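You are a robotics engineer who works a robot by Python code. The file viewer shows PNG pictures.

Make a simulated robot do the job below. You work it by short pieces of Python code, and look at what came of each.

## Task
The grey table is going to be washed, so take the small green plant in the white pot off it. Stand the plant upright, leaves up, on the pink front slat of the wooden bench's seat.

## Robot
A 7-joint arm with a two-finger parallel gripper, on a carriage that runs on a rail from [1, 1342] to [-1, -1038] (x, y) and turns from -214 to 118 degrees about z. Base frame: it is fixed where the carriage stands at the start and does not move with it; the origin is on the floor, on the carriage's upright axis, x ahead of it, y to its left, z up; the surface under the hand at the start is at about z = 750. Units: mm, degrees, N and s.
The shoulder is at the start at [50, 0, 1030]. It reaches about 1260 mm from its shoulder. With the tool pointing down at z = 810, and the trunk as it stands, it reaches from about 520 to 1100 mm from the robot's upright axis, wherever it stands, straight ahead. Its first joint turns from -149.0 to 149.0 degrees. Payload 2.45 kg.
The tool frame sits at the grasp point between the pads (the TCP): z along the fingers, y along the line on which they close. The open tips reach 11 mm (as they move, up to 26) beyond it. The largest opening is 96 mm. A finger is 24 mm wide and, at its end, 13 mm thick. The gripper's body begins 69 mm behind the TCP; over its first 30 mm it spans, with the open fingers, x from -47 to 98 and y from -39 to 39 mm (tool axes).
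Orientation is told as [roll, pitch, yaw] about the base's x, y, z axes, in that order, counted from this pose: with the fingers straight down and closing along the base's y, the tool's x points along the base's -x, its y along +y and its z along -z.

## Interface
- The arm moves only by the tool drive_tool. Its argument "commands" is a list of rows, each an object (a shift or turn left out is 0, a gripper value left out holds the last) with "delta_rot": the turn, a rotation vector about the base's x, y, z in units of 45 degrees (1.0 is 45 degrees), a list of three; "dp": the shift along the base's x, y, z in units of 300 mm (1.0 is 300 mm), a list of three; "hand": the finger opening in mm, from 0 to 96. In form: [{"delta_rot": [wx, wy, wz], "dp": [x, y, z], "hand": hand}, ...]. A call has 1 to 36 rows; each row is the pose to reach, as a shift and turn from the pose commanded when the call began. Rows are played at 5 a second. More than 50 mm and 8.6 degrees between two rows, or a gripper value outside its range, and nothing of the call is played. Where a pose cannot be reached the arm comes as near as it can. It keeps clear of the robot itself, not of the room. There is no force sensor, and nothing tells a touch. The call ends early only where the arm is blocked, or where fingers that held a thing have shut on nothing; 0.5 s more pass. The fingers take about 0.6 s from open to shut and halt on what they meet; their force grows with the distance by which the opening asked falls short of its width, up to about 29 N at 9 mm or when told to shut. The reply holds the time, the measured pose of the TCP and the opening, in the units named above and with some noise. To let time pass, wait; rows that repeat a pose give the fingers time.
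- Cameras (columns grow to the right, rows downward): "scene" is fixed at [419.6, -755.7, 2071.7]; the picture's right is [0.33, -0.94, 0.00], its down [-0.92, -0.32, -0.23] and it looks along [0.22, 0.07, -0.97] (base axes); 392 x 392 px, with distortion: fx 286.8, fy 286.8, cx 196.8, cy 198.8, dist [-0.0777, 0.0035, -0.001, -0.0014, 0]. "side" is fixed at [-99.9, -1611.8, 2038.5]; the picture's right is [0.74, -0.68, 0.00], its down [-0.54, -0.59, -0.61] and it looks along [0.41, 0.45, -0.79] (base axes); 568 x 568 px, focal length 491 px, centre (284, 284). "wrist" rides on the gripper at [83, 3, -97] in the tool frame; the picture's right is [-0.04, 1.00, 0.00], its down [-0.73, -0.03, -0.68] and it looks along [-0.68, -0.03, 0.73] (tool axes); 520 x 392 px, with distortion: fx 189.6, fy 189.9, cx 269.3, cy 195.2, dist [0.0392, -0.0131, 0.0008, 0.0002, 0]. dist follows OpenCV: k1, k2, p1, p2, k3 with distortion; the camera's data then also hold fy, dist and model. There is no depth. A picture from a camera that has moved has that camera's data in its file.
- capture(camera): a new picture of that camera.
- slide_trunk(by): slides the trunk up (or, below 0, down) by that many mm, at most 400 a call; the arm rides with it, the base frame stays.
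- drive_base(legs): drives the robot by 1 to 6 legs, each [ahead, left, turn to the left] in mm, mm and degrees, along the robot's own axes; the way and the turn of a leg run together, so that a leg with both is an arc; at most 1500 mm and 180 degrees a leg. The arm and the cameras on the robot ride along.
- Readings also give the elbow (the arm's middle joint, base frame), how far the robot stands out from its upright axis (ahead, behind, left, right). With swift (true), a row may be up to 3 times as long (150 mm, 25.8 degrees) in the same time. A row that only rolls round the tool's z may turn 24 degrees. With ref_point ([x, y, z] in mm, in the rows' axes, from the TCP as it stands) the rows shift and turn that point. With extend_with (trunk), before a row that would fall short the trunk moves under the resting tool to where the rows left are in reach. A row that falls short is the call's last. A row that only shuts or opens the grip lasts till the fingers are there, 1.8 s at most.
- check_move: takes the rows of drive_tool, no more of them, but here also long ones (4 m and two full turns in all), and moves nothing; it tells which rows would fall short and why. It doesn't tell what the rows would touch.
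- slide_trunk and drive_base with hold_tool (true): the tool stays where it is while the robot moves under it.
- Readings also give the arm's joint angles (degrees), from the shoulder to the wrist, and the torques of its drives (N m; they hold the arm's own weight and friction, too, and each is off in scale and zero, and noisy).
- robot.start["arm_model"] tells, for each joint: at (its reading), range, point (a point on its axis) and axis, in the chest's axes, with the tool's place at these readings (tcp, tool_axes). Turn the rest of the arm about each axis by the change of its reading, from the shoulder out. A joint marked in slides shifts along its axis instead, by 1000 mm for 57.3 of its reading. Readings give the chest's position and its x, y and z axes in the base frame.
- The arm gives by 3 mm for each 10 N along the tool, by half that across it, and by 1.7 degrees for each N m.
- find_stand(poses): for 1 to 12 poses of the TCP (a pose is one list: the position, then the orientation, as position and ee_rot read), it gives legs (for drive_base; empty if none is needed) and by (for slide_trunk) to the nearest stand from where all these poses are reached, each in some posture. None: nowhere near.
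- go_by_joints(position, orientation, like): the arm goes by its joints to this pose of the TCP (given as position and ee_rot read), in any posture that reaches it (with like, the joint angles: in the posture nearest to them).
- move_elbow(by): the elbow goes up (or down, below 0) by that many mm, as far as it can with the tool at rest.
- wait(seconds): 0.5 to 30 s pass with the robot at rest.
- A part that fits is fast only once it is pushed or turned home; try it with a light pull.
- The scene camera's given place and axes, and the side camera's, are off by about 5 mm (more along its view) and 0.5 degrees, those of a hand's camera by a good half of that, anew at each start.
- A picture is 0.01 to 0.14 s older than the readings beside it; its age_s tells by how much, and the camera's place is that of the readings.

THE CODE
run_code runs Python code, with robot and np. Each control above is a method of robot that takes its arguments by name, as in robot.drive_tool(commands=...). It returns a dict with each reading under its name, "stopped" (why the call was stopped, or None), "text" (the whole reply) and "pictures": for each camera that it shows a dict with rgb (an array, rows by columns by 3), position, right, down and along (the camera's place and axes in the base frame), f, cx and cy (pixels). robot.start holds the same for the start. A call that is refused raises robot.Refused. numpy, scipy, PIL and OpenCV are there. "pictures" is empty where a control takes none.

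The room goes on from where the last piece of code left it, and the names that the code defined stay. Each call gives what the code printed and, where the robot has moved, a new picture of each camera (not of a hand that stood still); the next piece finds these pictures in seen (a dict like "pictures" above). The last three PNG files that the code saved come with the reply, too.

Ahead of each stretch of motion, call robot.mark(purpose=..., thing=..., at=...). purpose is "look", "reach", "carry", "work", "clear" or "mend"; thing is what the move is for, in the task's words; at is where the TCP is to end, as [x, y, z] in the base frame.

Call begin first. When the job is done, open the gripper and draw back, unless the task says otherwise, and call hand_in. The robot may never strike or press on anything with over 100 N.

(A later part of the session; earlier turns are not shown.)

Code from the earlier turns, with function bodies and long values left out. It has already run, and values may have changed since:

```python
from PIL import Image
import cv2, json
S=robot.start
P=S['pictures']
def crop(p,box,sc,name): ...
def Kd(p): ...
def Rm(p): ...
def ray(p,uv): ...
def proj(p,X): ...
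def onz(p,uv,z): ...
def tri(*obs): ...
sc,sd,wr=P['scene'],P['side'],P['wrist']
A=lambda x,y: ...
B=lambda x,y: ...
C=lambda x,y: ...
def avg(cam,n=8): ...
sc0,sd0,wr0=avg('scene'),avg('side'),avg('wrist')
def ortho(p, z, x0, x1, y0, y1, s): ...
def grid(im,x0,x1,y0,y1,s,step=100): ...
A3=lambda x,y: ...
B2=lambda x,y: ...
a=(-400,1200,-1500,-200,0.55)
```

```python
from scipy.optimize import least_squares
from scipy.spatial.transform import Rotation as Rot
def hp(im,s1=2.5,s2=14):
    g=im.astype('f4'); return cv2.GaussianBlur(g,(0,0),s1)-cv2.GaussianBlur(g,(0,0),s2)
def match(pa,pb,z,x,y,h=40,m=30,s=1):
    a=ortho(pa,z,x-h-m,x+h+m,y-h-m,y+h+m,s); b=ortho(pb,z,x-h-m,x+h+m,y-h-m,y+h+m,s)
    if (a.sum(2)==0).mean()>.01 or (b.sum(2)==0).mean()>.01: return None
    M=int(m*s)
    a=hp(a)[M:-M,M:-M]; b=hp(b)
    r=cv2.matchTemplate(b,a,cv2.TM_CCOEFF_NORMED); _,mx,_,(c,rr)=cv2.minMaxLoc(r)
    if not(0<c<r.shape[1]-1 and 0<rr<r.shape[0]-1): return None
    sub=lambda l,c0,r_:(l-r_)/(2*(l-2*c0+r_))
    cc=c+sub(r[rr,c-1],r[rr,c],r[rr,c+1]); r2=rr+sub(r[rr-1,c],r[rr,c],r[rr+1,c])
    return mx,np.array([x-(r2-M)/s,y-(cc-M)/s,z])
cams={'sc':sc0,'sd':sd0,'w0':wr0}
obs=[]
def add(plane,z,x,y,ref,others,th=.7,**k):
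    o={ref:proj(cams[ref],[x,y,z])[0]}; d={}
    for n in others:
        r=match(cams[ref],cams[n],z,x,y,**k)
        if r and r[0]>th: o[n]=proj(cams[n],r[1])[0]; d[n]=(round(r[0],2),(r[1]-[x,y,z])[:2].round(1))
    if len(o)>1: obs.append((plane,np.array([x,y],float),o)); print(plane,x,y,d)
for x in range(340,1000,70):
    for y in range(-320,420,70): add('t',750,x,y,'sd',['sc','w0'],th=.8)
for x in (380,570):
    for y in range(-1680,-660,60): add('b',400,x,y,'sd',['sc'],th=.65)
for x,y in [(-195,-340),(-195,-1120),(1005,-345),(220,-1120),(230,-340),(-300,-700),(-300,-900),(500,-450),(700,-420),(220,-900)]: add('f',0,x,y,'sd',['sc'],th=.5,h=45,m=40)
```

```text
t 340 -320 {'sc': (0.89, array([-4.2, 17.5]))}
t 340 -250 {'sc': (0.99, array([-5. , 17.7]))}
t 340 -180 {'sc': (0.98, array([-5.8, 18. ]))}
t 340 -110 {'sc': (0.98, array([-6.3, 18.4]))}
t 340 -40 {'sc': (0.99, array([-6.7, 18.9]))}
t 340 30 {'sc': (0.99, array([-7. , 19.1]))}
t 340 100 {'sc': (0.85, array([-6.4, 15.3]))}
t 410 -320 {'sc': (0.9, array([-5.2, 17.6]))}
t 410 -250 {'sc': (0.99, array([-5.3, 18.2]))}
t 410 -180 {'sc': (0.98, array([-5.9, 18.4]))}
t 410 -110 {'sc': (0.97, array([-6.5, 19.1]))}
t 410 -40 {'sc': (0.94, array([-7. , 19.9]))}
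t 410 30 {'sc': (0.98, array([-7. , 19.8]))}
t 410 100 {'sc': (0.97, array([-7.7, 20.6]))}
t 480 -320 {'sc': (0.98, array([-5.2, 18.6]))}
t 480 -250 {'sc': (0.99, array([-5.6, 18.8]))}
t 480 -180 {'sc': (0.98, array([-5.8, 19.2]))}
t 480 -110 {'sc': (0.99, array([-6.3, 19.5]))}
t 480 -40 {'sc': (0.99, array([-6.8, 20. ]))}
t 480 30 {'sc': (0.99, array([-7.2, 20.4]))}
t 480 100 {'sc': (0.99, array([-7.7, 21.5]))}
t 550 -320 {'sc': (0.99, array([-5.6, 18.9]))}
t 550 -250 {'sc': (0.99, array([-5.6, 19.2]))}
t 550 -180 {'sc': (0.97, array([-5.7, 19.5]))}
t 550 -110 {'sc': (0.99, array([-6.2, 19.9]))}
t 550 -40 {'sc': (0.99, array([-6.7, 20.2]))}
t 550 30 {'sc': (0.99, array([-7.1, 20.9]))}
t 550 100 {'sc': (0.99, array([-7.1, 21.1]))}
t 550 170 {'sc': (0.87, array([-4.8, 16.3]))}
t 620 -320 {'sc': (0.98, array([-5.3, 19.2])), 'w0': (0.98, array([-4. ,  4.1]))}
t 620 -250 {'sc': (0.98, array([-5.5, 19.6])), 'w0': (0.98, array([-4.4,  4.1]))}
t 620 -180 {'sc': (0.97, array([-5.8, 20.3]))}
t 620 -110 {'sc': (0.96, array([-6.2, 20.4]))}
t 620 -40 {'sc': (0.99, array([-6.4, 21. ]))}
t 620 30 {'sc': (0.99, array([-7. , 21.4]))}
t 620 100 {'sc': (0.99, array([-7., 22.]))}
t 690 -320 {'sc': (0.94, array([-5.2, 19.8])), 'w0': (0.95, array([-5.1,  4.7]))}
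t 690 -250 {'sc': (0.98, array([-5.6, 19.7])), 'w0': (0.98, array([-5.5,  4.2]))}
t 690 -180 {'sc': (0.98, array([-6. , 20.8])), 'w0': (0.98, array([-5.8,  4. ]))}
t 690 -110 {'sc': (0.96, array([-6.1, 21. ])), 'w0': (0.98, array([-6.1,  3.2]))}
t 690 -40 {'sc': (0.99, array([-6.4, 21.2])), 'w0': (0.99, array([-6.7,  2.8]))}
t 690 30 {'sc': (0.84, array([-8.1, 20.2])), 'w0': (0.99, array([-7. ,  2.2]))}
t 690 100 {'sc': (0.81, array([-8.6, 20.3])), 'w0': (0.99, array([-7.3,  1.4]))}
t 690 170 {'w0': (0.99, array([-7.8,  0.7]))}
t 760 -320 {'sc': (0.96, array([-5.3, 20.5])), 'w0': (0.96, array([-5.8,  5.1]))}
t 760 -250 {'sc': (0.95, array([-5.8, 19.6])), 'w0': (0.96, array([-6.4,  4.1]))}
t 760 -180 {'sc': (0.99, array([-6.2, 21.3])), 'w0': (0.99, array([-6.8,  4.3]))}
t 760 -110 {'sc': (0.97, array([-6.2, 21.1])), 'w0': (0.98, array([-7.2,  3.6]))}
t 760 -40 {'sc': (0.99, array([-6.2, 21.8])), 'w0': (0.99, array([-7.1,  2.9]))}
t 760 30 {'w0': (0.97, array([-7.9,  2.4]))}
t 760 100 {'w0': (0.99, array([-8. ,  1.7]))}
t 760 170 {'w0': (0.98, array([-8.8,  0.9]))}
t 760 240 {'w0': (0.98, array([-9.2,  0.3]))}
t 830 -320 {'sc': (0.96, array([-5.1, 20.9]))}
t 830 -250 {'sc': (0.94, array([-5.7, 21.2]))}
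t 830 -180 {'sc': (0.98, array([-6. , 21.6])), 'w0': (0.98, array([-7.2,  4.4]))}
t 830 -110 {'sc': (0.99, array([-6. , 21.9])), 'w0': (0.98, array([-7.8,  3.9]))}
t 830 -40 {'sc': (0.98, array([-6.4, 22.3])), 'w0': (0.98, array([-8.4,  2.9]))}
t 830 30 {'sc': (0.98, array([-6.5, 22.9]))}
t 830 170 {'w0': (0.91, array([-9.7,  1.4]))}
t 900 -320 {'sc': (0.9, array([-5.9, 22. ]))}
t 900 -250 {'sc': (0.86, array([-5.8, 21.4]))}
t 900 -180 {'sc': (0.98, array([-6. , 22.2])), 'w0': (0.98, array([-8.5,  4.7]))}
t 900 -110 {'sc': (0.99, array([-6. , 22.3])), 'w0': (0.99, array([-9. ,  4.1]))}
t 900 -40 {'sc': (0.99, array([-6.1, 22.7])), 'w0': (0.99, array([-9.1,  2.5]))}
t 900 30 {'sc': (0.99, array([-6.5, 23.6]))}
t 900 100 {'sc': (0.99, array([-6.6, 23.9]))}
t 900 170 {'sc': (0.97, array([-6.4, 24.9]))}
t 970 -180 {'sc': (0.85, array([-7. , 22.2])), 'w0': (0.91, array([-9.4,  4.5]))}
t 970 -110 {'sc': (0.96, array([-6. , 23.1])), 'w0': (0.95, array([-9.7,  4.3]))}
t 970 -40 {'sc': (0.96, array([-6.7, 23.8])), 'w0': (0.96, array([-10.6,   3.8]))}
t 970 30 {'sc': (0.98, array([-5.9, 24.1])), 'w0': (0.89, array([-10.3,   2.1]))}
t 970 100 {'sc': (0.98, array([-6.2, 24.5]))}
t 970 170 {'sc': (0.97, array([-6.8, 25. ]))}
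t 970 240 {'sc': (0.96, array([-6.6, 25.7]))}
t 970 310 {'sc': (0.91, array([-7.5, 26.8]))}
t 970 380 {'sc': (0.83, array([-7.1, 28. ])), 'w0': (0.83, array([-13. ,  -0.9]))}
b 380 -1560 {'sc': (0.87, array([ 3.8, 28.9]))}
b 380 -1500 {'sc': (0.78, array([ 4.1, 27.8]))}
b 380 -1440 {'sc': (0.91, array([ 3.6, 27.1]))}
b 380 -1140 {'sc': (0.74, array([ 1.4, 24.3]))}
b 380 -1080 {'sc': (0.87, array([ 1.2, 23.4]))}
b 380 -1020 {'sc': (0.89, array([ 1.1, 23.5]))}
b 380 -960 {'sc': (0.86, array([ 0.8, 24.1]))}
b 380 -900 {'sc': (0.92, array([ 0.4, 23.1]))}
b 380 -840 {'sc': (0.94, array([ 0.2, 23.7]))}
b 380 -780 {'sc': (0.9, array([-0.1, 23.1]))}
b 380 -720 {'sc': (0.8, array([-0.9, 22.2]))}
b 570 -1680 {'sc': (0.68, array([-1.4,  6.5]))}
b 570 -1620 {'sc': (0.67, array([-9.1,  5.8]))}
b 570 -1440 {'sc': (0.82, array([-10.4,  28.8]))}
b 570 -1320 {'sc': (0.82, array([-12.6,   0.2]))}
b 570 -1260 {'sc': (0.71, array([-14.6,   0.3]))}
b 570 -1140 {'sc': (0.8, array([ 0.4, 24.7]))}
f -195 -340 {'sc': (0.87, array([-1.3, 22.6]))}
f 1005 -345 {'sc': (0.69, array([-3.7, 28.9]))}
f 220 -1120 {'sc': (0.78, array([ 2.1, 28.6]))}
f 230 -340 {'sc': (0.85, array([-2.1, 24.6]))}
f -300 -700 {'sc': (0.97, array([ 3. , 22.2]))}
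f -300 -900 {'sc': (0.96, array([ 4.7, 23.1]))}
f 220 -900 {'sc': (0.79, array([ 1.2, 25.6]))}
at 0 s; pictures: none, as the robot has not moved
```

```python
obs=[o for o in obs if not(o[0]=='b' and o[1][0]==570 and o[1][1]<-1200)]
def corr(p,v,tool=False):
    q=dict(p); R=Rm(p)
    dR=Rot.from_rotvec(np.radians(v[3:6])).as_matrix()  # in camera axes
    R2=dR@R
    q['right'],q['down'],q['along']=R2; q['position']=np.array(p['position'])+R.T@v[:3]; return q
def unpack(v):
    return {n:corr(p,v[{'sc':slice(0,6),'sd':slice(6,12)}.get(n[:2],slice(12,18))]) for n,p in cams.items()}
def res(v):
    cs=unpack(v); zs={'t':v[18],'b':v[19],'f':0}
    r=[]
    for pl,xy,o in obs:
        ns=list(o); X=np.array([onz(cs[n],o[n],zs[pl]) for n in ns]); m=X.mean(0)
        r+=list(((X-m)[:,:2]/0.5).ravel())
    r=np.array(r); r=np.sign(r)*np.sqrt(np.log1p(r*r))
    pri=np.array([4,4,7,.35,.35,.35]*2+[2,2,3,.2,.2,.2])
    return np.r_[r,v[:18]/pri,(v[18]-750)/4]
v0=np.r_[np.zeros(18),750,400]
f=least_squares(res,v0); V=f.x
cov=np.linalg.inv(f.jac.T@f.jac)
print(V,np.sqrt(np.diag(cov)),f.cost,len(f.fun))
cs=unpack(V); sc,sd,wr=cs['sc'],cs['sd'],cs['w0']
print('foliage',tri((sc,A(275,315)),(sd,B(295,315)),(wr,C(795,390))))
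print('pot bottom',tri((sc,A(503,412)),(sd,B(465,495)),(wr,C(510,335))))
print('pot top',tri((sc,A(368,358)),(sd,B(350,372)),(wr,C(670,362))))
print('table corner',tri((sc,A(940,475)),(sd,B(893,735))))
print('bowl rim',tri((sc,A(742,545)),(sd,B(625,640))))
for n,a,b in [('front-left',(520,838),(396,690)),('back-left',(546,765),(455,647)),('back right',(1077,942),(903,1097)),('post top',(667,343),(675,267)),('win',(572,107),(682,141)),('win2',(778,170),(749,181)),('win corner',(238,190),(468,135))]:
    print(n,tri((sc,A3(*a)),(sd,B2(*b))))
crop(sc,(80,75,140,125),16,'a.png')
crop(sd,(215,80,275,140),16,'b.png')
crop(wr,(230,210,315,280),12,'c.png')
```

```text
[  4.22  -2.71  -1.19   0.39  -0.4   -0.09  -0.65   0.14   6.34   0.
   0.21   0.08   0.42  -0.44  -2.38   0.07   0.01  -0.16 748.91 398.27] [1.9  2.07 3.29 0.05 0.05 0.11 2.9  1.82 4.26 0.04 0.07 0.09 1.74 1.71
 2.06 0.08 0.1  0.09 1.26 0.96] 38.89115982148507 453
foliage (array([1043.4,  -55. ,  808. ]), [2.3, 2.0, 0.5])
pot bottom (array([1040.6, -173.2,  780. ]), [1.8, 1.5, 0.9])
pot top (array([1035.8, -104.8,  803. ]), [1.0, 3.2, 3.5])
table corner (array([1098.4, -381.6,  740.6]), [0.3, 0.3])
bowl rim (array([1000.9, -321.7,  803.2]), [1.0, 1.0])
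front-left (array([ 302.4, -668.3,  393. ]), [0.2, 0.2])
back-left (array([ 447. , -668.7,  394.9]), [0.4, 0.4])
back right (array([  449.8, -1745.2,   389.8]), [2.4, 2.4])
post top (array([1018.7, -663. , 1005.8]), [10.0, 10.0])
win (array([1307.2, -415.9, 1035.2]), [23.7, 23.7])
win2 (array([1152.9, -723.3, 1170.4]), [48.2, 48.2])
win corner (array([1134.3,   83.5,  894.8]), [1.0, 1.0])
at 0 s; pictures: a.png, b.png, c.png
```

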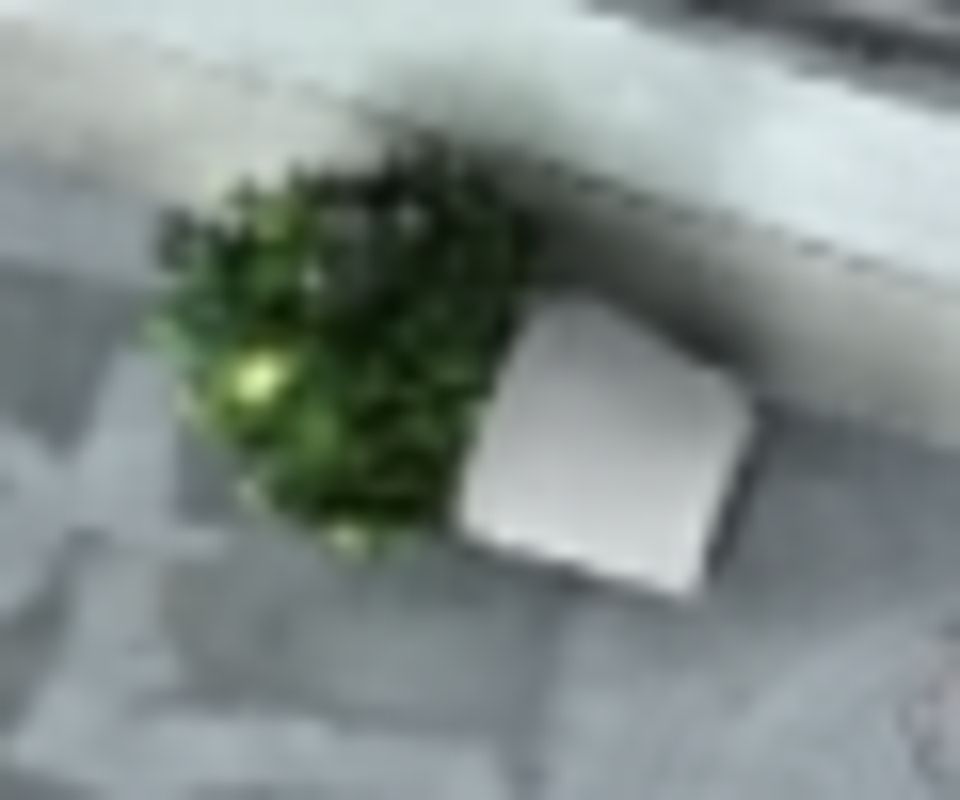

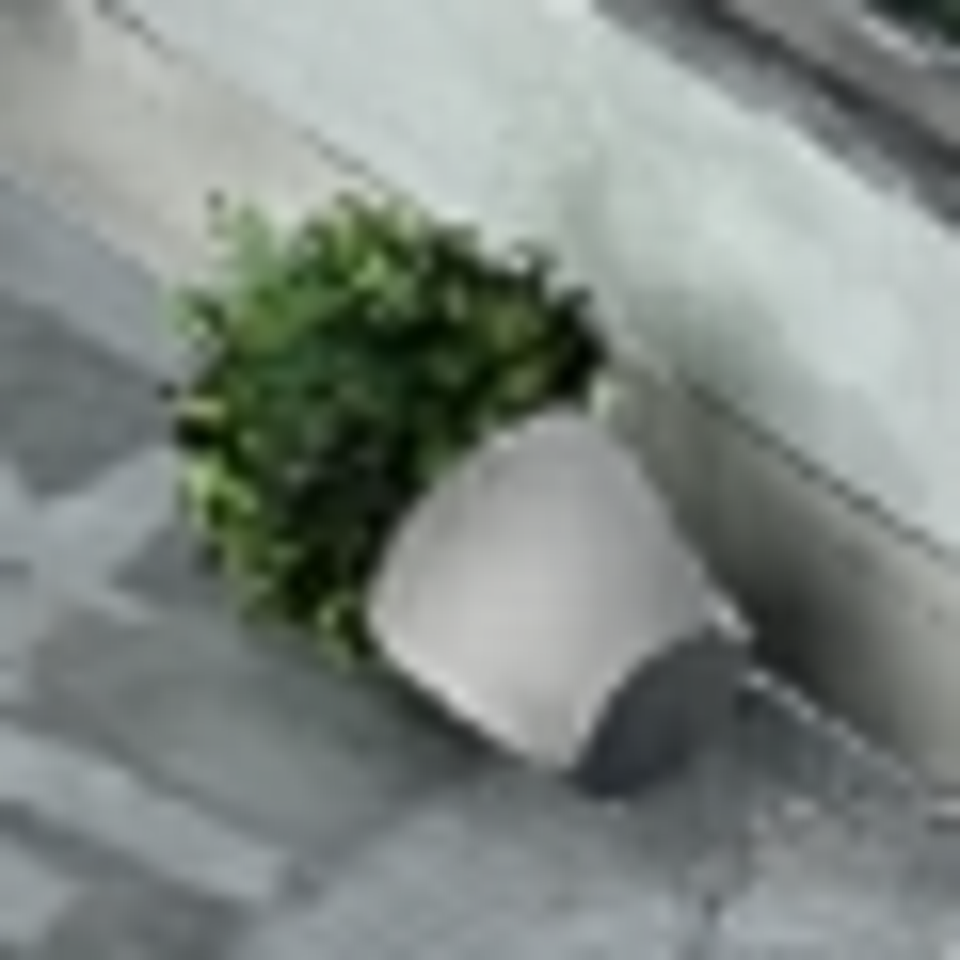

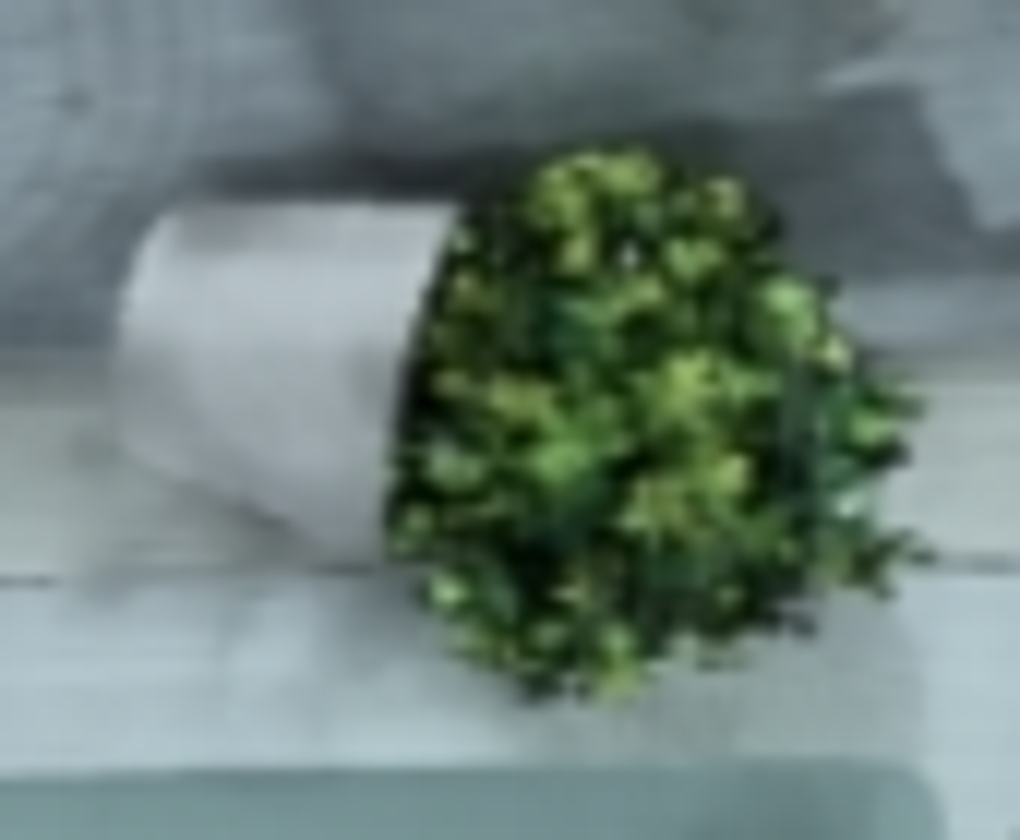

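```python
def cv(pts,x0,y0,s): return np.array(pts,float)/s+[x0-.5,y0-.5]
def axis_of(az,el):
    az,el=np.radians([az,el]); return np.array([np.cos(el)*np.cos(az),np.cos(el)*np.sin(az),np.sin(el)])
def circles(q,n=90):
    c=q[:3];a=axis_of(q[3],q[4]);u=np.cross(a,[0,0,1.]);u/=np.linalg.norm(u);w=np.cross(a,u)
    t=np.linspace(0,2*np.pi,n,endpoint=False)[:,None];e=np.cos(t)*u+np.sin(t)*w
    return c+q[5]*e,c+a*q[7]+q[6]*e
def sdist(poly,pts):
    poly=(poly*100).astype('f4'); return [cv2.pointPolygonTest(cv2.convexHull(poly),(float(x*100),float(y*100)),True)/100 for x,y in pts]
D=[(sc,dict(h=cv([(465,530),(580,565),(690,598),(752,415),(670,345),(595,297)],80,75,16),b=cv([(725,500)],80,75,16),t=cv([(490,410),(540,303)],80,75,16))),
   (sd,dict(h=cv([(368,612),(470,712),(570,775),(660,520),(600,435)],215,80,16),b=cv([(610,795),(748,680),(620,690),(700,635)],215,80,16),t=cv([(560,410),(480,460),(410,535)],215,80,16))),
   (wr,dict(h=cv([(190,203),(320,203),(450,205),(160,472),(300,540)],230,210,12),b=cv([(125,300),(113,400)],230,210,12),t=cv([(410,350),(388,480),(445,240),(385,550)],230,210,12)))]
def cres(q,D):
    b,t=circles(q); r=[]
    for p,d in D:
        pb,pt=proj(p,b),proj(p,t)
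        r+=sdist(np.vstack([pb,pt]),d['h'])+sdist(pb,d['b'])+sdist(pt,d['t'])
    return np.array(r)
f=least_squares(cres,[1040,-173,780,90,15,32,45,75],args=(D,),diff_step=None,x_scale=1,jac='3-point',method='trf') if 0 else None
def fit(fun,q0,step=0.2):
    def jac(q): return np.array([(fun(q+step*e)-fun(q-step*e))/(2*step) for e in np.eye(len(q))]).T
    return least_squares(fun,np.array(q0,float),jac=jac)
f=fit(lambda q:cres(q,D),[1040,-173,780,90,15,32,45,75]); Q=f.x
print(Q,f.fun, circles(Q)[0][:,2].min(),circles(Q)[1][:,2].min())
def overlay(p,box,s,curves,name):
    im=np.array(Image.fromarray(p['rgb']).crop(box).resize(((box[2]-box[0])*s,(box[3]-box[1])*s),Image.BICUBIC))
    for c in curves:
        uv=(proj(p,c)-[box[0]-.5,box[1]-.5])*s
        cv2.polylines(im,[uv.round().astype('i4')],True,(255,0,0),1)
    Image.fromarray(im).save(name)
overlay(sc,(80,75,140,125),14,circles(Q),'a.png');overlay(sd,(215,80,275,140),14,circles(Q),'b.png');overlay(wr,(230,210,315,280),10,circles(Q),'c.png')
# wall line (parallel to y): intersect in xz
def xz(*obs):
    A_=[];b_=[]
    for p,uv in obs:
        o,v=ray(p,uv);n=np.array([v[2],-v[0]]);n/=np.linalg.norm(n);A_.append(n);b_.append(n@o[[0,2]])
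    s=np.linalg.lstsq(np.array(A_),np.array(b_),rcond=None);return s[0],np.array(A_)@s[0]-b_
print('wall line',xz((sc,cv([(800,243)],80,75,16)[0]),(sd,cv([(800,452)],215,80,16)[0]),(wr,cv([(30,580)],230,210,12)[0])))
print('table edge',onz(sc,cv([(850,420)],80,75,16)[0],749),onz(sd,cv([(850,740)],215,80,16)[0],749),onz(wr,cv([(980,360)],230,210,12)[0],749))
print('window low edge',xz((sc,A3(450,255)),(sd,B2(600,210)),(wr,B2(200,590))))
```

```text
[1043.67 -171.58  776.17   92.07   17.12   30.94   42.22   71.77] [ 0.03 -0.09 -0.5   0.89 -0.1  -0.22  0.27 -0.01  0.24 -0.39  0.05  0.47
  0.7   0.68  0.6  -0.03  0.11  0.73  0.31  0.79  0.5   0.1  -0.24 -0.43
 -0.54 -1.09 -0.08  0.12  0.54  0.48  0.09 -0.1 ] 746.616863170933 756.9723932992341
wall line (array([1125.  ,  798.49]), array([-0.72,  1.38, -0.72]))
table edge [1095.58 -184.67  749.  ] [1096.47 -184.17  749.  ] [1107.04   40.18  749.  ]
window low edge (array([1131.87,  898.62]), array([-6.01, 10.18, -4.76]))
at 0 s; pictures: a.png, b.png, c.png
```

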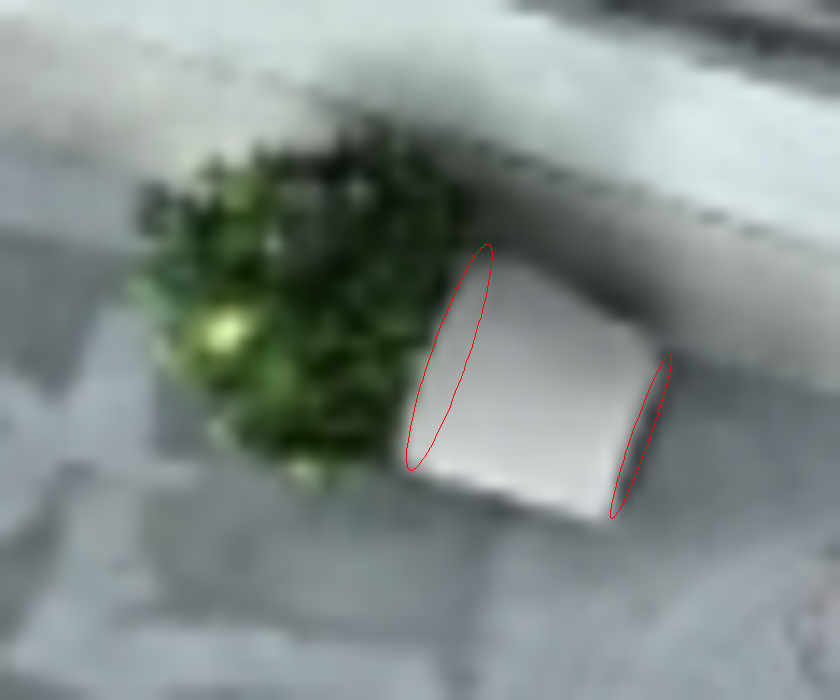

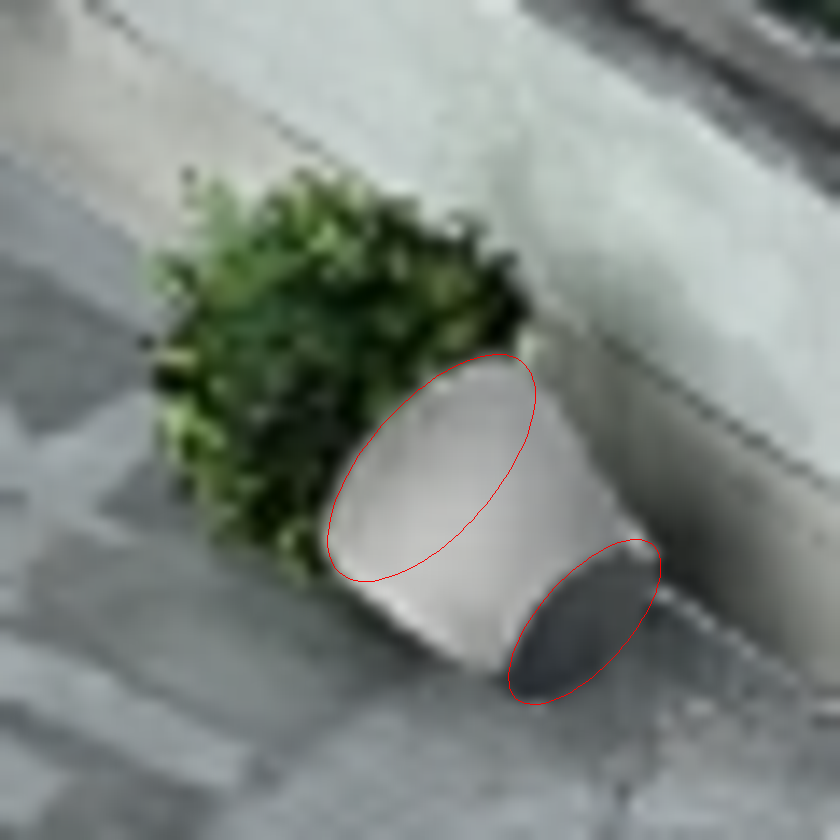

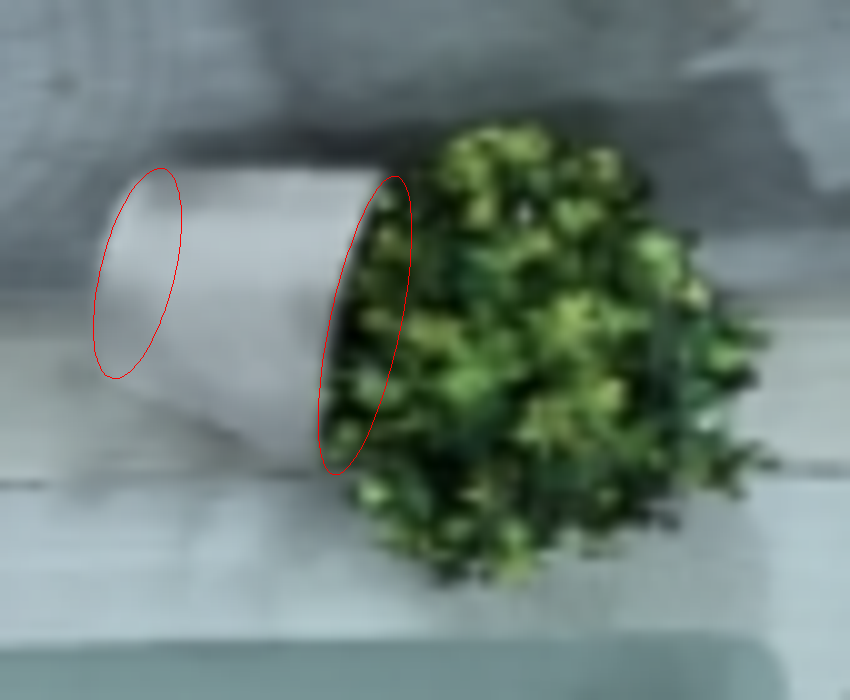

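```python
R0=np.diag([-1.,1,-1])
def Rtool(e): return Rot.from_euler('xyz',e,degrees=True).as_matrix()@R0
def eul(R): return Rot.from_matrix(R@R0.T).as_euler('xyz',degrees=True)
p0=np.array(S['position']);Rt=Rtool(S['ee_rot'])
T=lambda pts:p0+np.array(pts,float)@Rt.T
box=[T([[-47,-39,z],[98,-39,z],[98,39,z],[-47,39,z]]) for z in (-69,-99)]
cam=[T([[83,3,-97],[83-14,3,-97+15]]),T([[0,-48,0],[0,48,0]])]
overlay(sd,(105,20,185,120),11,box+cam,'a.png')
overlay(sc,(0,105,80,175),12,box+cam,'b.png')
def ontool(uv,x):
    o,v=ray(wr,uv);o=Rt.T@(o-p0);v=Rt.T@v;return o+v*(x-o[0])/v[0]
for n,uv,x in [('knuckle out',(258,455),14),('knuckle',(285,442),14),('knuckle out',(816,440),14),('pad tip',(392,340),12),('pad root',(330,428),12),('pad tip',(677,332),12),('pad root',(738,420),12),('tip far',(410,388),-12),('root far',(368,482),-12)]:
    print(n,ontool(B2(*uv),x))
def ontoolz(uv,z):
    o,v=ray(wr,uv);o=Rt.T@(o-p0);v=Rt.T@v;return o+v*(z-o[2])/v[2]
print(ontoolz(B2(520,549),-69),ontoolz(B2(310,585),-72),ontoolz(B2(745,580),-72))
# foliage outline in pot coordinates (axial, radial)
a=axis_of(Q[3],Q[4]);c=Q[:3]
def prof(p,uv):
    o,v=ray(p,uv);n=np.cross(a,v);n/=np.linalg.norm(n);r=(o-c)@n
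    s=np.linalg.lstsq(np.c_[a,-v],o-c-r*n,rcond=None)[0][0];return round(s),round(r)
print([prof(wr,u) for u in cv([(480,215),(540,165),(640,148),(735,185),(830,300),(920,405),(930,555),(810,628),(630,695),(530,695),(440,630),(390,540)],230,210,12)])
print([prof(sc,u) for u in cv([(430,535),(350,555),(250,500),(180,400),(145,330),(165,215),(240,185),(420,140),(500,190),(535,260)],80,75,16)])
print('table near corner',tri((sc,A3(325,802)),(sd,B2(260,492))))
print('basket',tri((sc,A3(735,783)),(sd,B2(612,696))),'bottle',tri((sc,A3(826,909)),(sd,B2(620,817))))
```

```text
knuckle out [ 14.   -63.98 -41.56]
knuckle [ 14.   -59.54 -37.85]
knuckle out [ 14.    64.3  -41.45]
pad tip [ 12.   -47.18   6.87]
pad root [ 12.   -51.99 -31.89]
pad tip [12.   46.48  5.9 ]
pad root [ 12.    51.07 -33.03]
tip far [-12.   -48.48   9.64]
root far [-12.   -50.47 -32.06]
[ 21.35  -1.   -69.  ] [ 16.71 -36.81 -72.  ] [ 15.62  36.2  -72.  ]
[(73, 42), (86, 56), (109, 64), (133, 60), (159, 38), (183, 19), (190, -12), (167, -33), (130, -56), (108, -62), (85, -53), (68, -36)]
[(83, 46), (103, 61), (137, 57), (167, 36), (183, 20), (189, -14), (170, -32), (124, -65), (97, -60), (80, -45)]
table near corner (array([ 277.9, -390.2,  750.7]), [2.3, 2.3])
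basket (array([  532.1, -1007.9,   532.1]), [10.2, 10.2]) bottle (array([  372.7, -1199.7,   595.1]), [2.7, 2.7])
at 0 s; pictures: a.png, b.png
```

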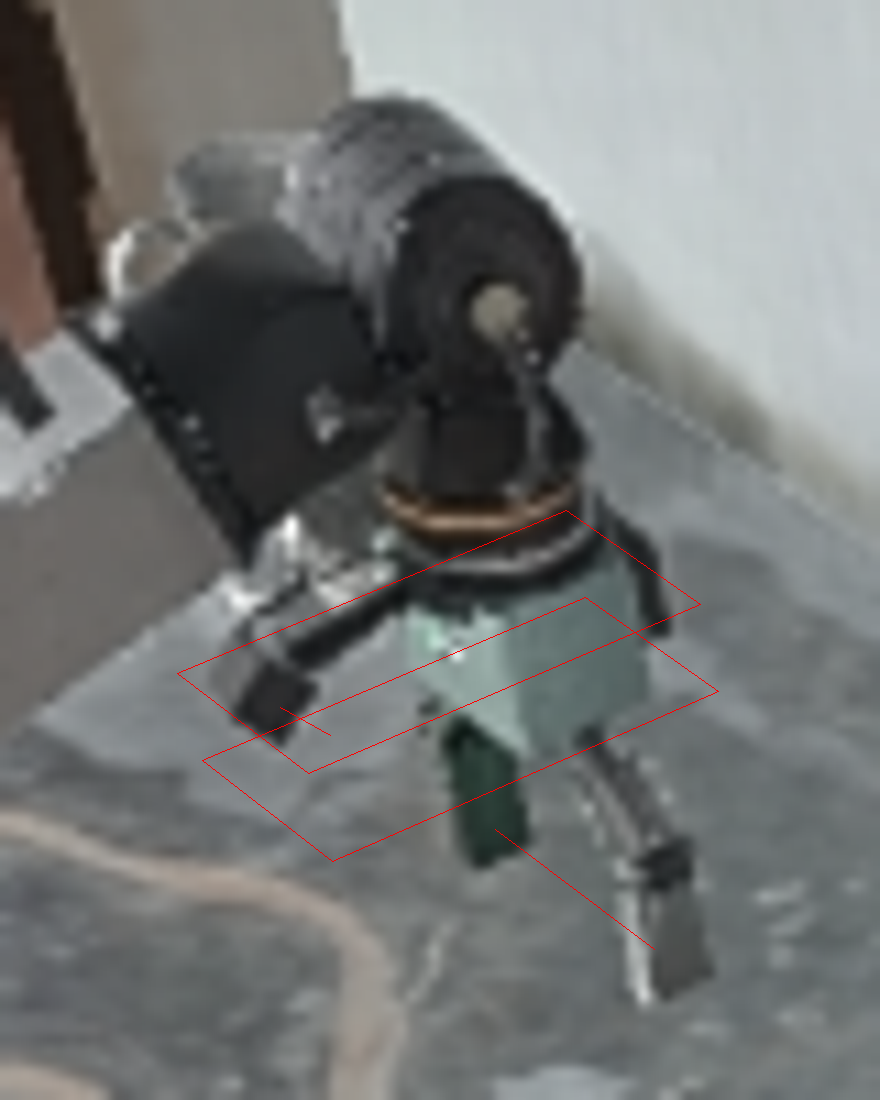

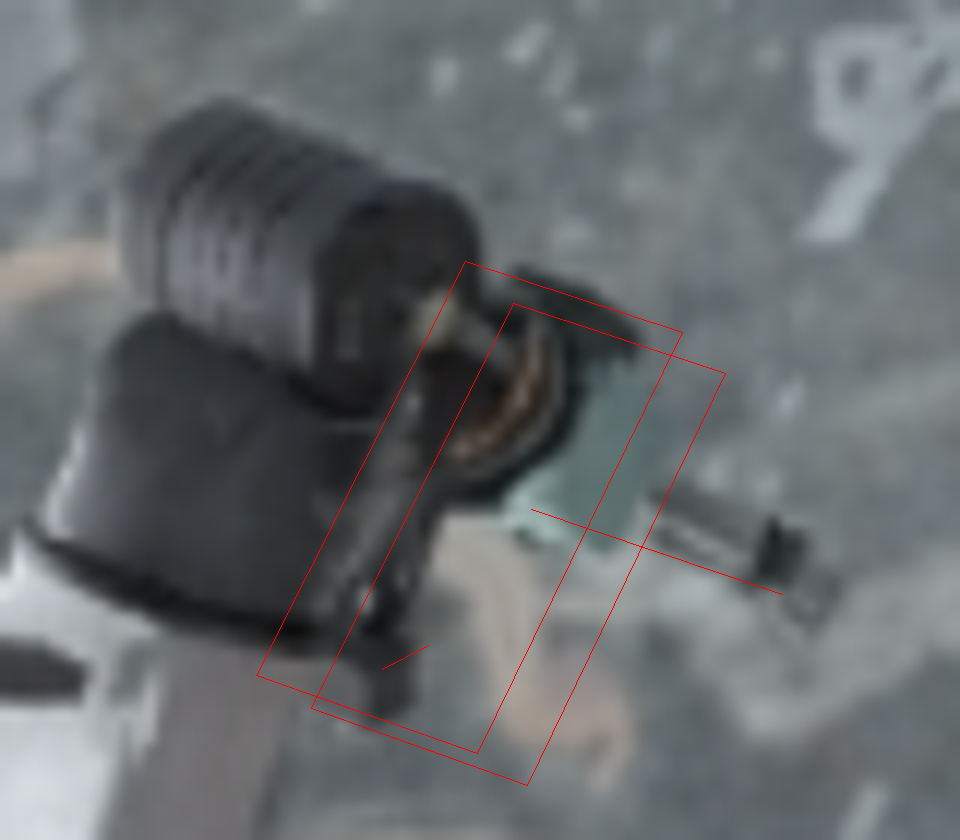

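```python
from scipy.spatial.transform import Slerp, RotationSpline
from scipy.interpolate import CubicSpline, PchipInterpolator
AM=S['arm_model']; CH=np.array([0,0,1030.])
def fk(q,chest=CH):
    R=np.eye(3);t=np.zeros(3);pts=[]
    for i in range(7):
        ax=np.array(AM['axis'][i]);ax=ax/np.linalg.norm(ax);pt=np.array(AM['point'][i]);d=np.radians(q[i]-AM['at'][i])
        pts.append(R@pt+t+chest)
        if AM['slides'][i]: t=t+R@ax*d*1000
        else:
            r=Rot.from_rotvec(ax*d).as_matrix(); t=t+R@(pt-r@pt); R=R@r
    return R@np.array(AM['tcp'])+t+chest,R@R0,np.array(pts)
def ik(p,R,q0):
    q0=np.array(q0,float)
    def r(q):
        a,b,_=fk(q);return np.r_[a-p,Rot.from_matrix(b@R.T).as_rotvec()*500,(q-q0)*.003]
    return least_squares(r,q0).x
def grasp(Q,s=47,phi=10,th=15):
    a=axis_of(Q[3],Q[4]);u=np.cross(a,[0,0,1.]);u/=np.linalg.norm(u);w=np.cross(a,u) # u~+x, w~down
    th,phi=np.radians([th,phi]); d=np.cos(th)*w+np.sin(th)*u
    z=np.cos(phi)*d-np.sin(phi)*a; x=np.cos(phi)*a+np.sin(phi)*d
    return Q[:3]+a*s,np.c_[x,np.cross(z,x),z]
def upright(az,phi=10):
    az,phi=np.radians([az,phi]);d=np.array([np.cos(az),np.sin(az),0]);a=np.array([0,0,1.])
    z=np.cos(phi)*d-np.sin(phi)*a; x=np.cos(phi)*a+np.sin(phi)*d
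    return np.c_[x,np.cross(z,x),z]
cmd=[np.array([654.9,-79.3,1009.9]),R0.copy()]
def rows(poses,hand=None):
    out=[]
    for i,(p,R) in enumerate(poses):
        r={'dp':[float(v) for v in (p-cmd[0])/300],'delta_rot':[float(v) for v in Rot.from_matrix(R@cmd[1].T).as_rotvec(degrees=True)/45]}
        if hand is not None: r['hand']=float(hand[i] if np.ndim(hand) else hand)
        out.append(r)
    return out
gp,gR=grasp(Q); print(gp,eul(gR),gR)
pre=gp-125*gR[:,2]
way=[(pre,gR),(gp,gR),(pre,gR),(np.array([760,-250,1000.]),upright(55)),(np.array([500,-620,900.]),upright(15)),(np.array([375,-850,600.]),upright(0)),(np.array([375,-850,445.]),upright(0))]
q=AM['at']
for p,R in way:
    q=ik(p,R,q);print(p,q,fk(q)[2][5])
print(robot.check_move(commands=rows(way))['text'])
```

```text
[1042.04 -126.69  790.  ] [ 14.45   7.44 -90.52] [[ 0.01  0.97  0.25]
 [ 0.99 -0.04  0.12]
 [ 0.13  0.25 -0.96]]
[1010.72 -142.08  910.03] [ 10.55  95.45  11.29  15.41   9.7  -82.44  80.74] [ 956.44 -168.77 1118.02]
[1042.04 -126.69  790.  ] [  9.29  88.07  12.    16.12   9.66 -74.95  80.74] [ 987.77 -153.37  997.99]
[1010.72 -142.08  910.03] [ 10.55  95.45  11.29  15.41   9.7  -82.44  80.74] [ 956.44 -168.77 1118.02]
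[ 760. -250. 1000.] [ 35.86  90.6    5.53   9.65  80.01 -90.95  90.45] [ 637.66 -424.74 1037.61]
[ 500. -620.  900.] [ 70.14  82.67   5.5    9.62  80.65 -83.97  83.59] [ 293.96 -675.22  937.61]
[ 375. -850.  600.] [ 82.52  65.41  11.77  15.89  83.89 -79.11  66.65] [ 161.69 -850.    637.61]
[ 375. -850.  445.] [ 82.52  57.44  13.9   18.02  85.47 -78.37  58.56] [ 161.69 -850.    482.61]
every row is in reach
at 0 s; pictures: scene, wrist, side
```

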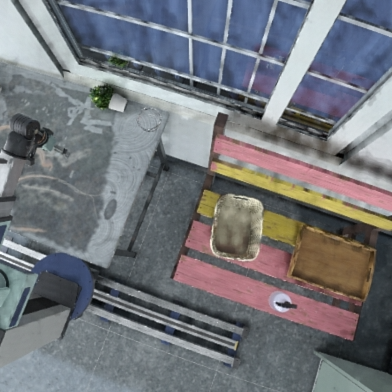

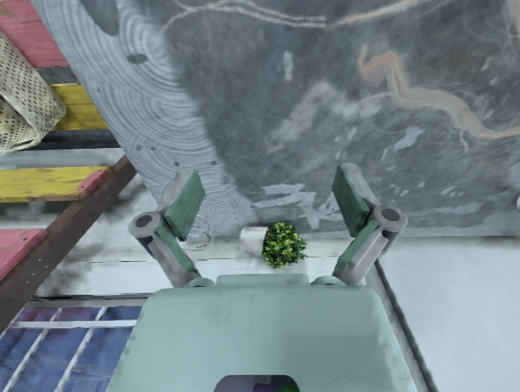

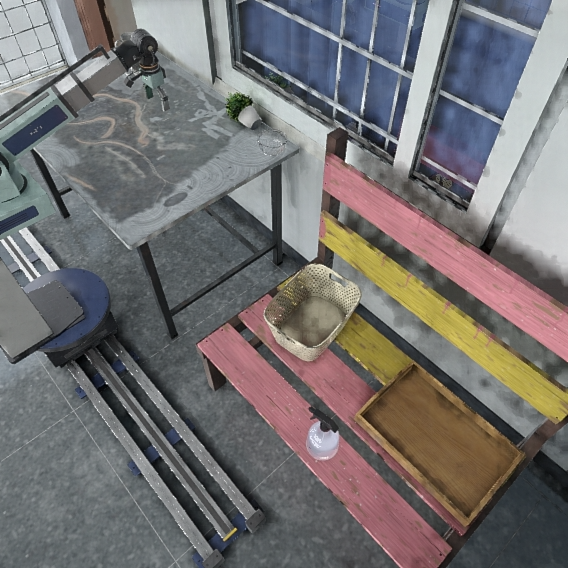

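```python
def path(keys,vmax=42,wmax=7.2,ease=(True,True)):
    ps=np.array([k[0] for k in keys],float);Rs=Rot.from_matrix([k[1] for k in keys])
    d=[max(np.linalg.norm(ps[i+1]-ps[i])/vmax,np.degrees((Rs[i+1]*Rs[i].inv()).magnitude())/wmax) for i in range(len(ps)-1)]
    t=np.r_[0,np.cumsum(d)]
    fp=PchipInterpolator(t,ps); rv=PchipInterpolator(t,(Rs*Rs[0].inv()).as_rotvec()); fr=lambda u:Rot.from_rotvec(rv(u))*Rs[0]
    u=np.linspace(0,t[-1],800);Pp=fp(u);RR=fr(u)
    s=np.r_[0,np.cumsum(np.maximum(np.linalg.norm(np.diff(Pp,axis=0),axis=1)/vmax,np.degrees((RR[1:]*RR[:-1].inv()).magnitude())/wmax))]
    n=1
    while True:
        i=np.arange(n);w=np.minimum(1,np.minimum((i+1)/3 if ease[0] else 1,(n-i)/3.5 if ease[1] else 1))*np.ones(n)
        if w.sum()>=s[-1]:break
        n+=1
    uu=np.interp(np.cumsum(w)/w.sum()*s[-1],s,u)
    return [(fp(x),fr(x).as_matrix()) for x in uu]
def go(poses,hand=None,**k):
    global last
    r=robot.drive_tool(commands=rows(poses,hand),**k); last=r
    cmd[0],cmd[1]=np.array(poses[-1][0]),np.array(poses[-1][1])
    print(r['text']); print('aim',cmd[0],eul(cmd[1]),'stopped',r['stopped']); return r
pre=gp-110*gR[:,2]
mid=(np.array([945,-138,965.]),Slerp([0,1],Rot.from_matrix([R0,gR]))(0.85).as_matrix())
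ps=path([tuple(cmd),mid,(pre,gR)]);print(len(ps))
robot.mark(purpose='reach',thing='small green plant in the white pot',at=[float(v) for v in gp])
r=go(ps,96)
w1r=avg('wrist'); w1=corr(w1r,V[12:18])
overlay(w1,(130,80,410,310),4,circles(Q),'a.png')
```

```text
16
time: 3.6
position: [1015.7, -139.0, 894.1]
ee_rot: [14.4, 7.4, -90.5]
finger_gap: 96.1
joint angles: [10.4, 94.5, 11.6, 15.3, 9.7, -81.5, 80.8]
joint torques: [-0.91, 31.74, 2.28, 2.03, 0.13, 0.44, 0.02]
elbow: [864.4, -148.0, 1092.0]
joints allow a turn about the tool's z of: [90.0, -250.0]
trunk travel left (down, up): [-535.0, 175.0]
robot x, y, heading: [0.7, -5.5, 0.0]
stands out: [1076.0, 267.0, 1552.0, 1248.0]
chest position: [-0.1, 0.4, 1029.9]
chest axes: [[1.0, 0.0, -0.0001], [0.0, 1.0, 0.0], [0.0001, 0.0, 1.0]]
aim [1014.48 -140.24  895.63] [ 14.45   7.44 -90.52] stopped None
at 4 s; pictures: scene, wrist, side, a.png
```

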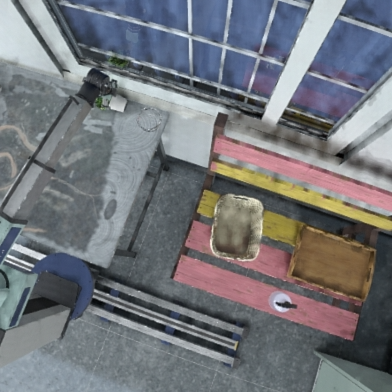

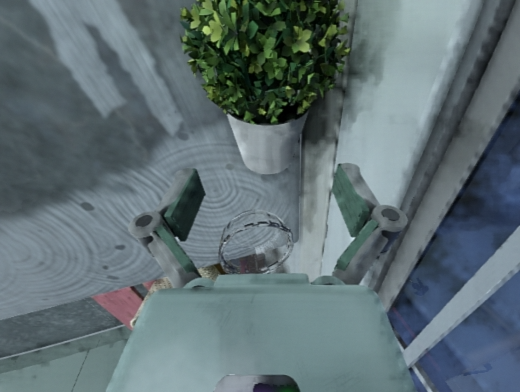

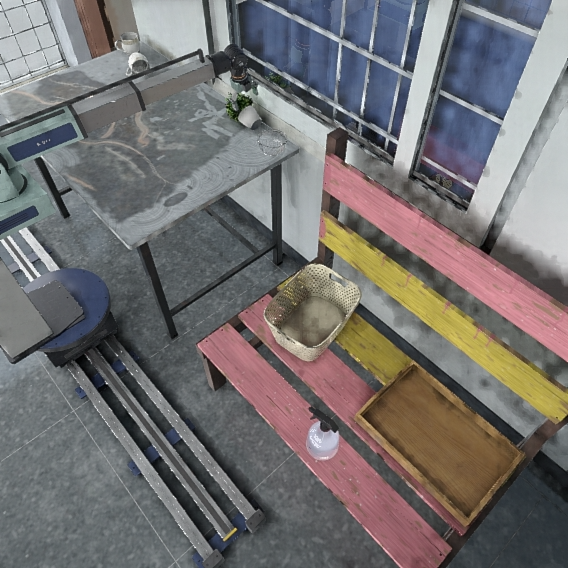

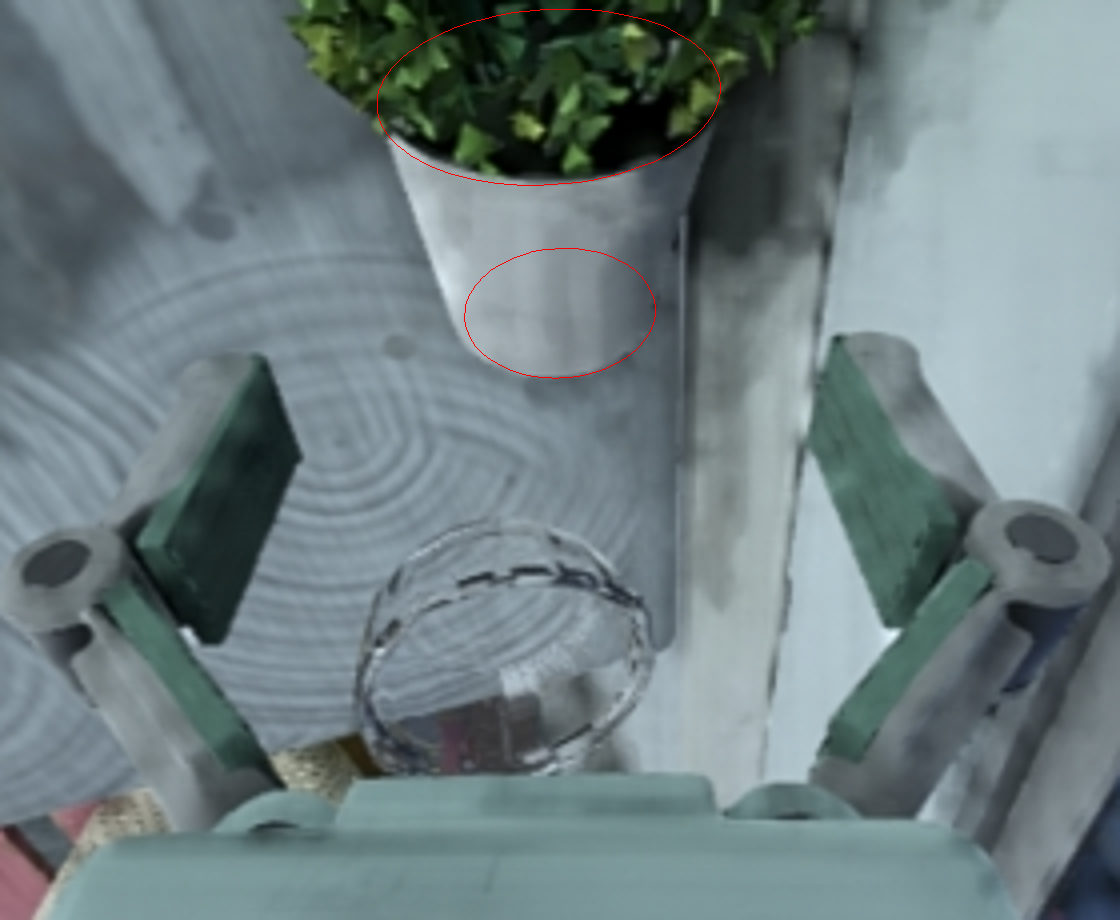

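```python
cams['w1']=w1r
for x in (690,760,830,900,960):
    for y in (-320,-250,-180,-110,-60): add('t',750,x,y,'sd',['w1'],th=.9,h=30,m=15)
f=least_squares(res,V);V=f.x;print(V,f.cost)
cs=unpack(V); sc,sd,wr,w1=cs['sc'],cs['sd'],cs['w0'],cs['w1']
D=[(sc,D[0][1]),(sd,D[1][1]),(wr,D[2][1]),(w1,dict(h=cv([(388,142),(420,232),(455,325),(712,140),(692,198)],130,80,4),b=cv([(500,368),(560,378),(625,355)],130,80,4),t=cv([(400,138),(450,166),(530,180),(620,173),(680,150)],130,80,4)))]
def cr(q):
    return np.r_[cres(q,D[:3]),cres(q,D[3:]),(circles(q)[0][:,2].min()-V[18])/1.0]
f=fit(cr,Q);Q=f.x;print(Q,f.fun,np.sqrt(np.diag(np.linalg.inv(f.jac.T@f.jac)))*.5)
print('wall',xz((sc,cv([(800,243)],80,75,16)[0]),(sd,cv([(800,452)],215,80,16)[0]),(wr,cv([(30,580)],230,210,12)[0]),(w1,cv([(829,245)],130,80,4)[0])))
overlay(w1,(200,80,330,190),8,circles(Q),'a.png');overlay(sd,(215,80,275,140),14,circles(Q),'b.png');overlay(wr,(230,210,315,280),10,circles(Q),'c.png')
print(grasp(Q)[0],eul(grasp(Q)[1]))
```

```text
t 760 -320 {'w1': (0.93, array([-3. ,  7.4]))}
t 760 -250 {'w1': (0.9, array([-3.8,  5.5]))}
t 830 -180 {'w1': (0.97, array([-4.6,  5. ]))}
t 900 -110 {'w1': (0.98, array([-6.6,  4. ]))}
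t 960 -110 {'w1': (0.92, array([-7.3,  3.3]))}
[  4.14  -3.76  -2.18   0.4   -0.41  -0.09  -0.19  -0.59   5.41   0.01
   0.21   0.08   1.23   0.31  -2.31   0.08   0.02  -0.15 749.12 398.43] 41.05218651415838
[1040.99 -172.83  778.22   88.76   15.48   30.27   43.07   71.24] [ 0.17  0.15 -0.14  0.45 -0.23 -0.02  0.4   0.11 -0.05 -0.21  0.22  0.66
  0.67  1.04  0.62 -0.11  0.64  0.73  0.24  0.95  0.78  0.15 -0.09 -0.17
 -0.53 -0.79  0.14  0.48  0.3   0.45  0.15  0.32 -0.11 -0.48 -0.42 -0.2
 -0.41  0.23  0.09 -0.02  0.39 -0.24 -0.2  -0.08  0.42 -0.05] [0.47 0.68 0.48 0.45 0.65 0.43 0.37 0.85]
wall (array([1125.36,  799.36]), array([-0.33,  1.49, -0.72, -0.5 ]))
[1041.98 -127.55  790.77] [ 14.52   5.81 -93.83]
at 4 s; pictures: a.png, b.png, c.png
```

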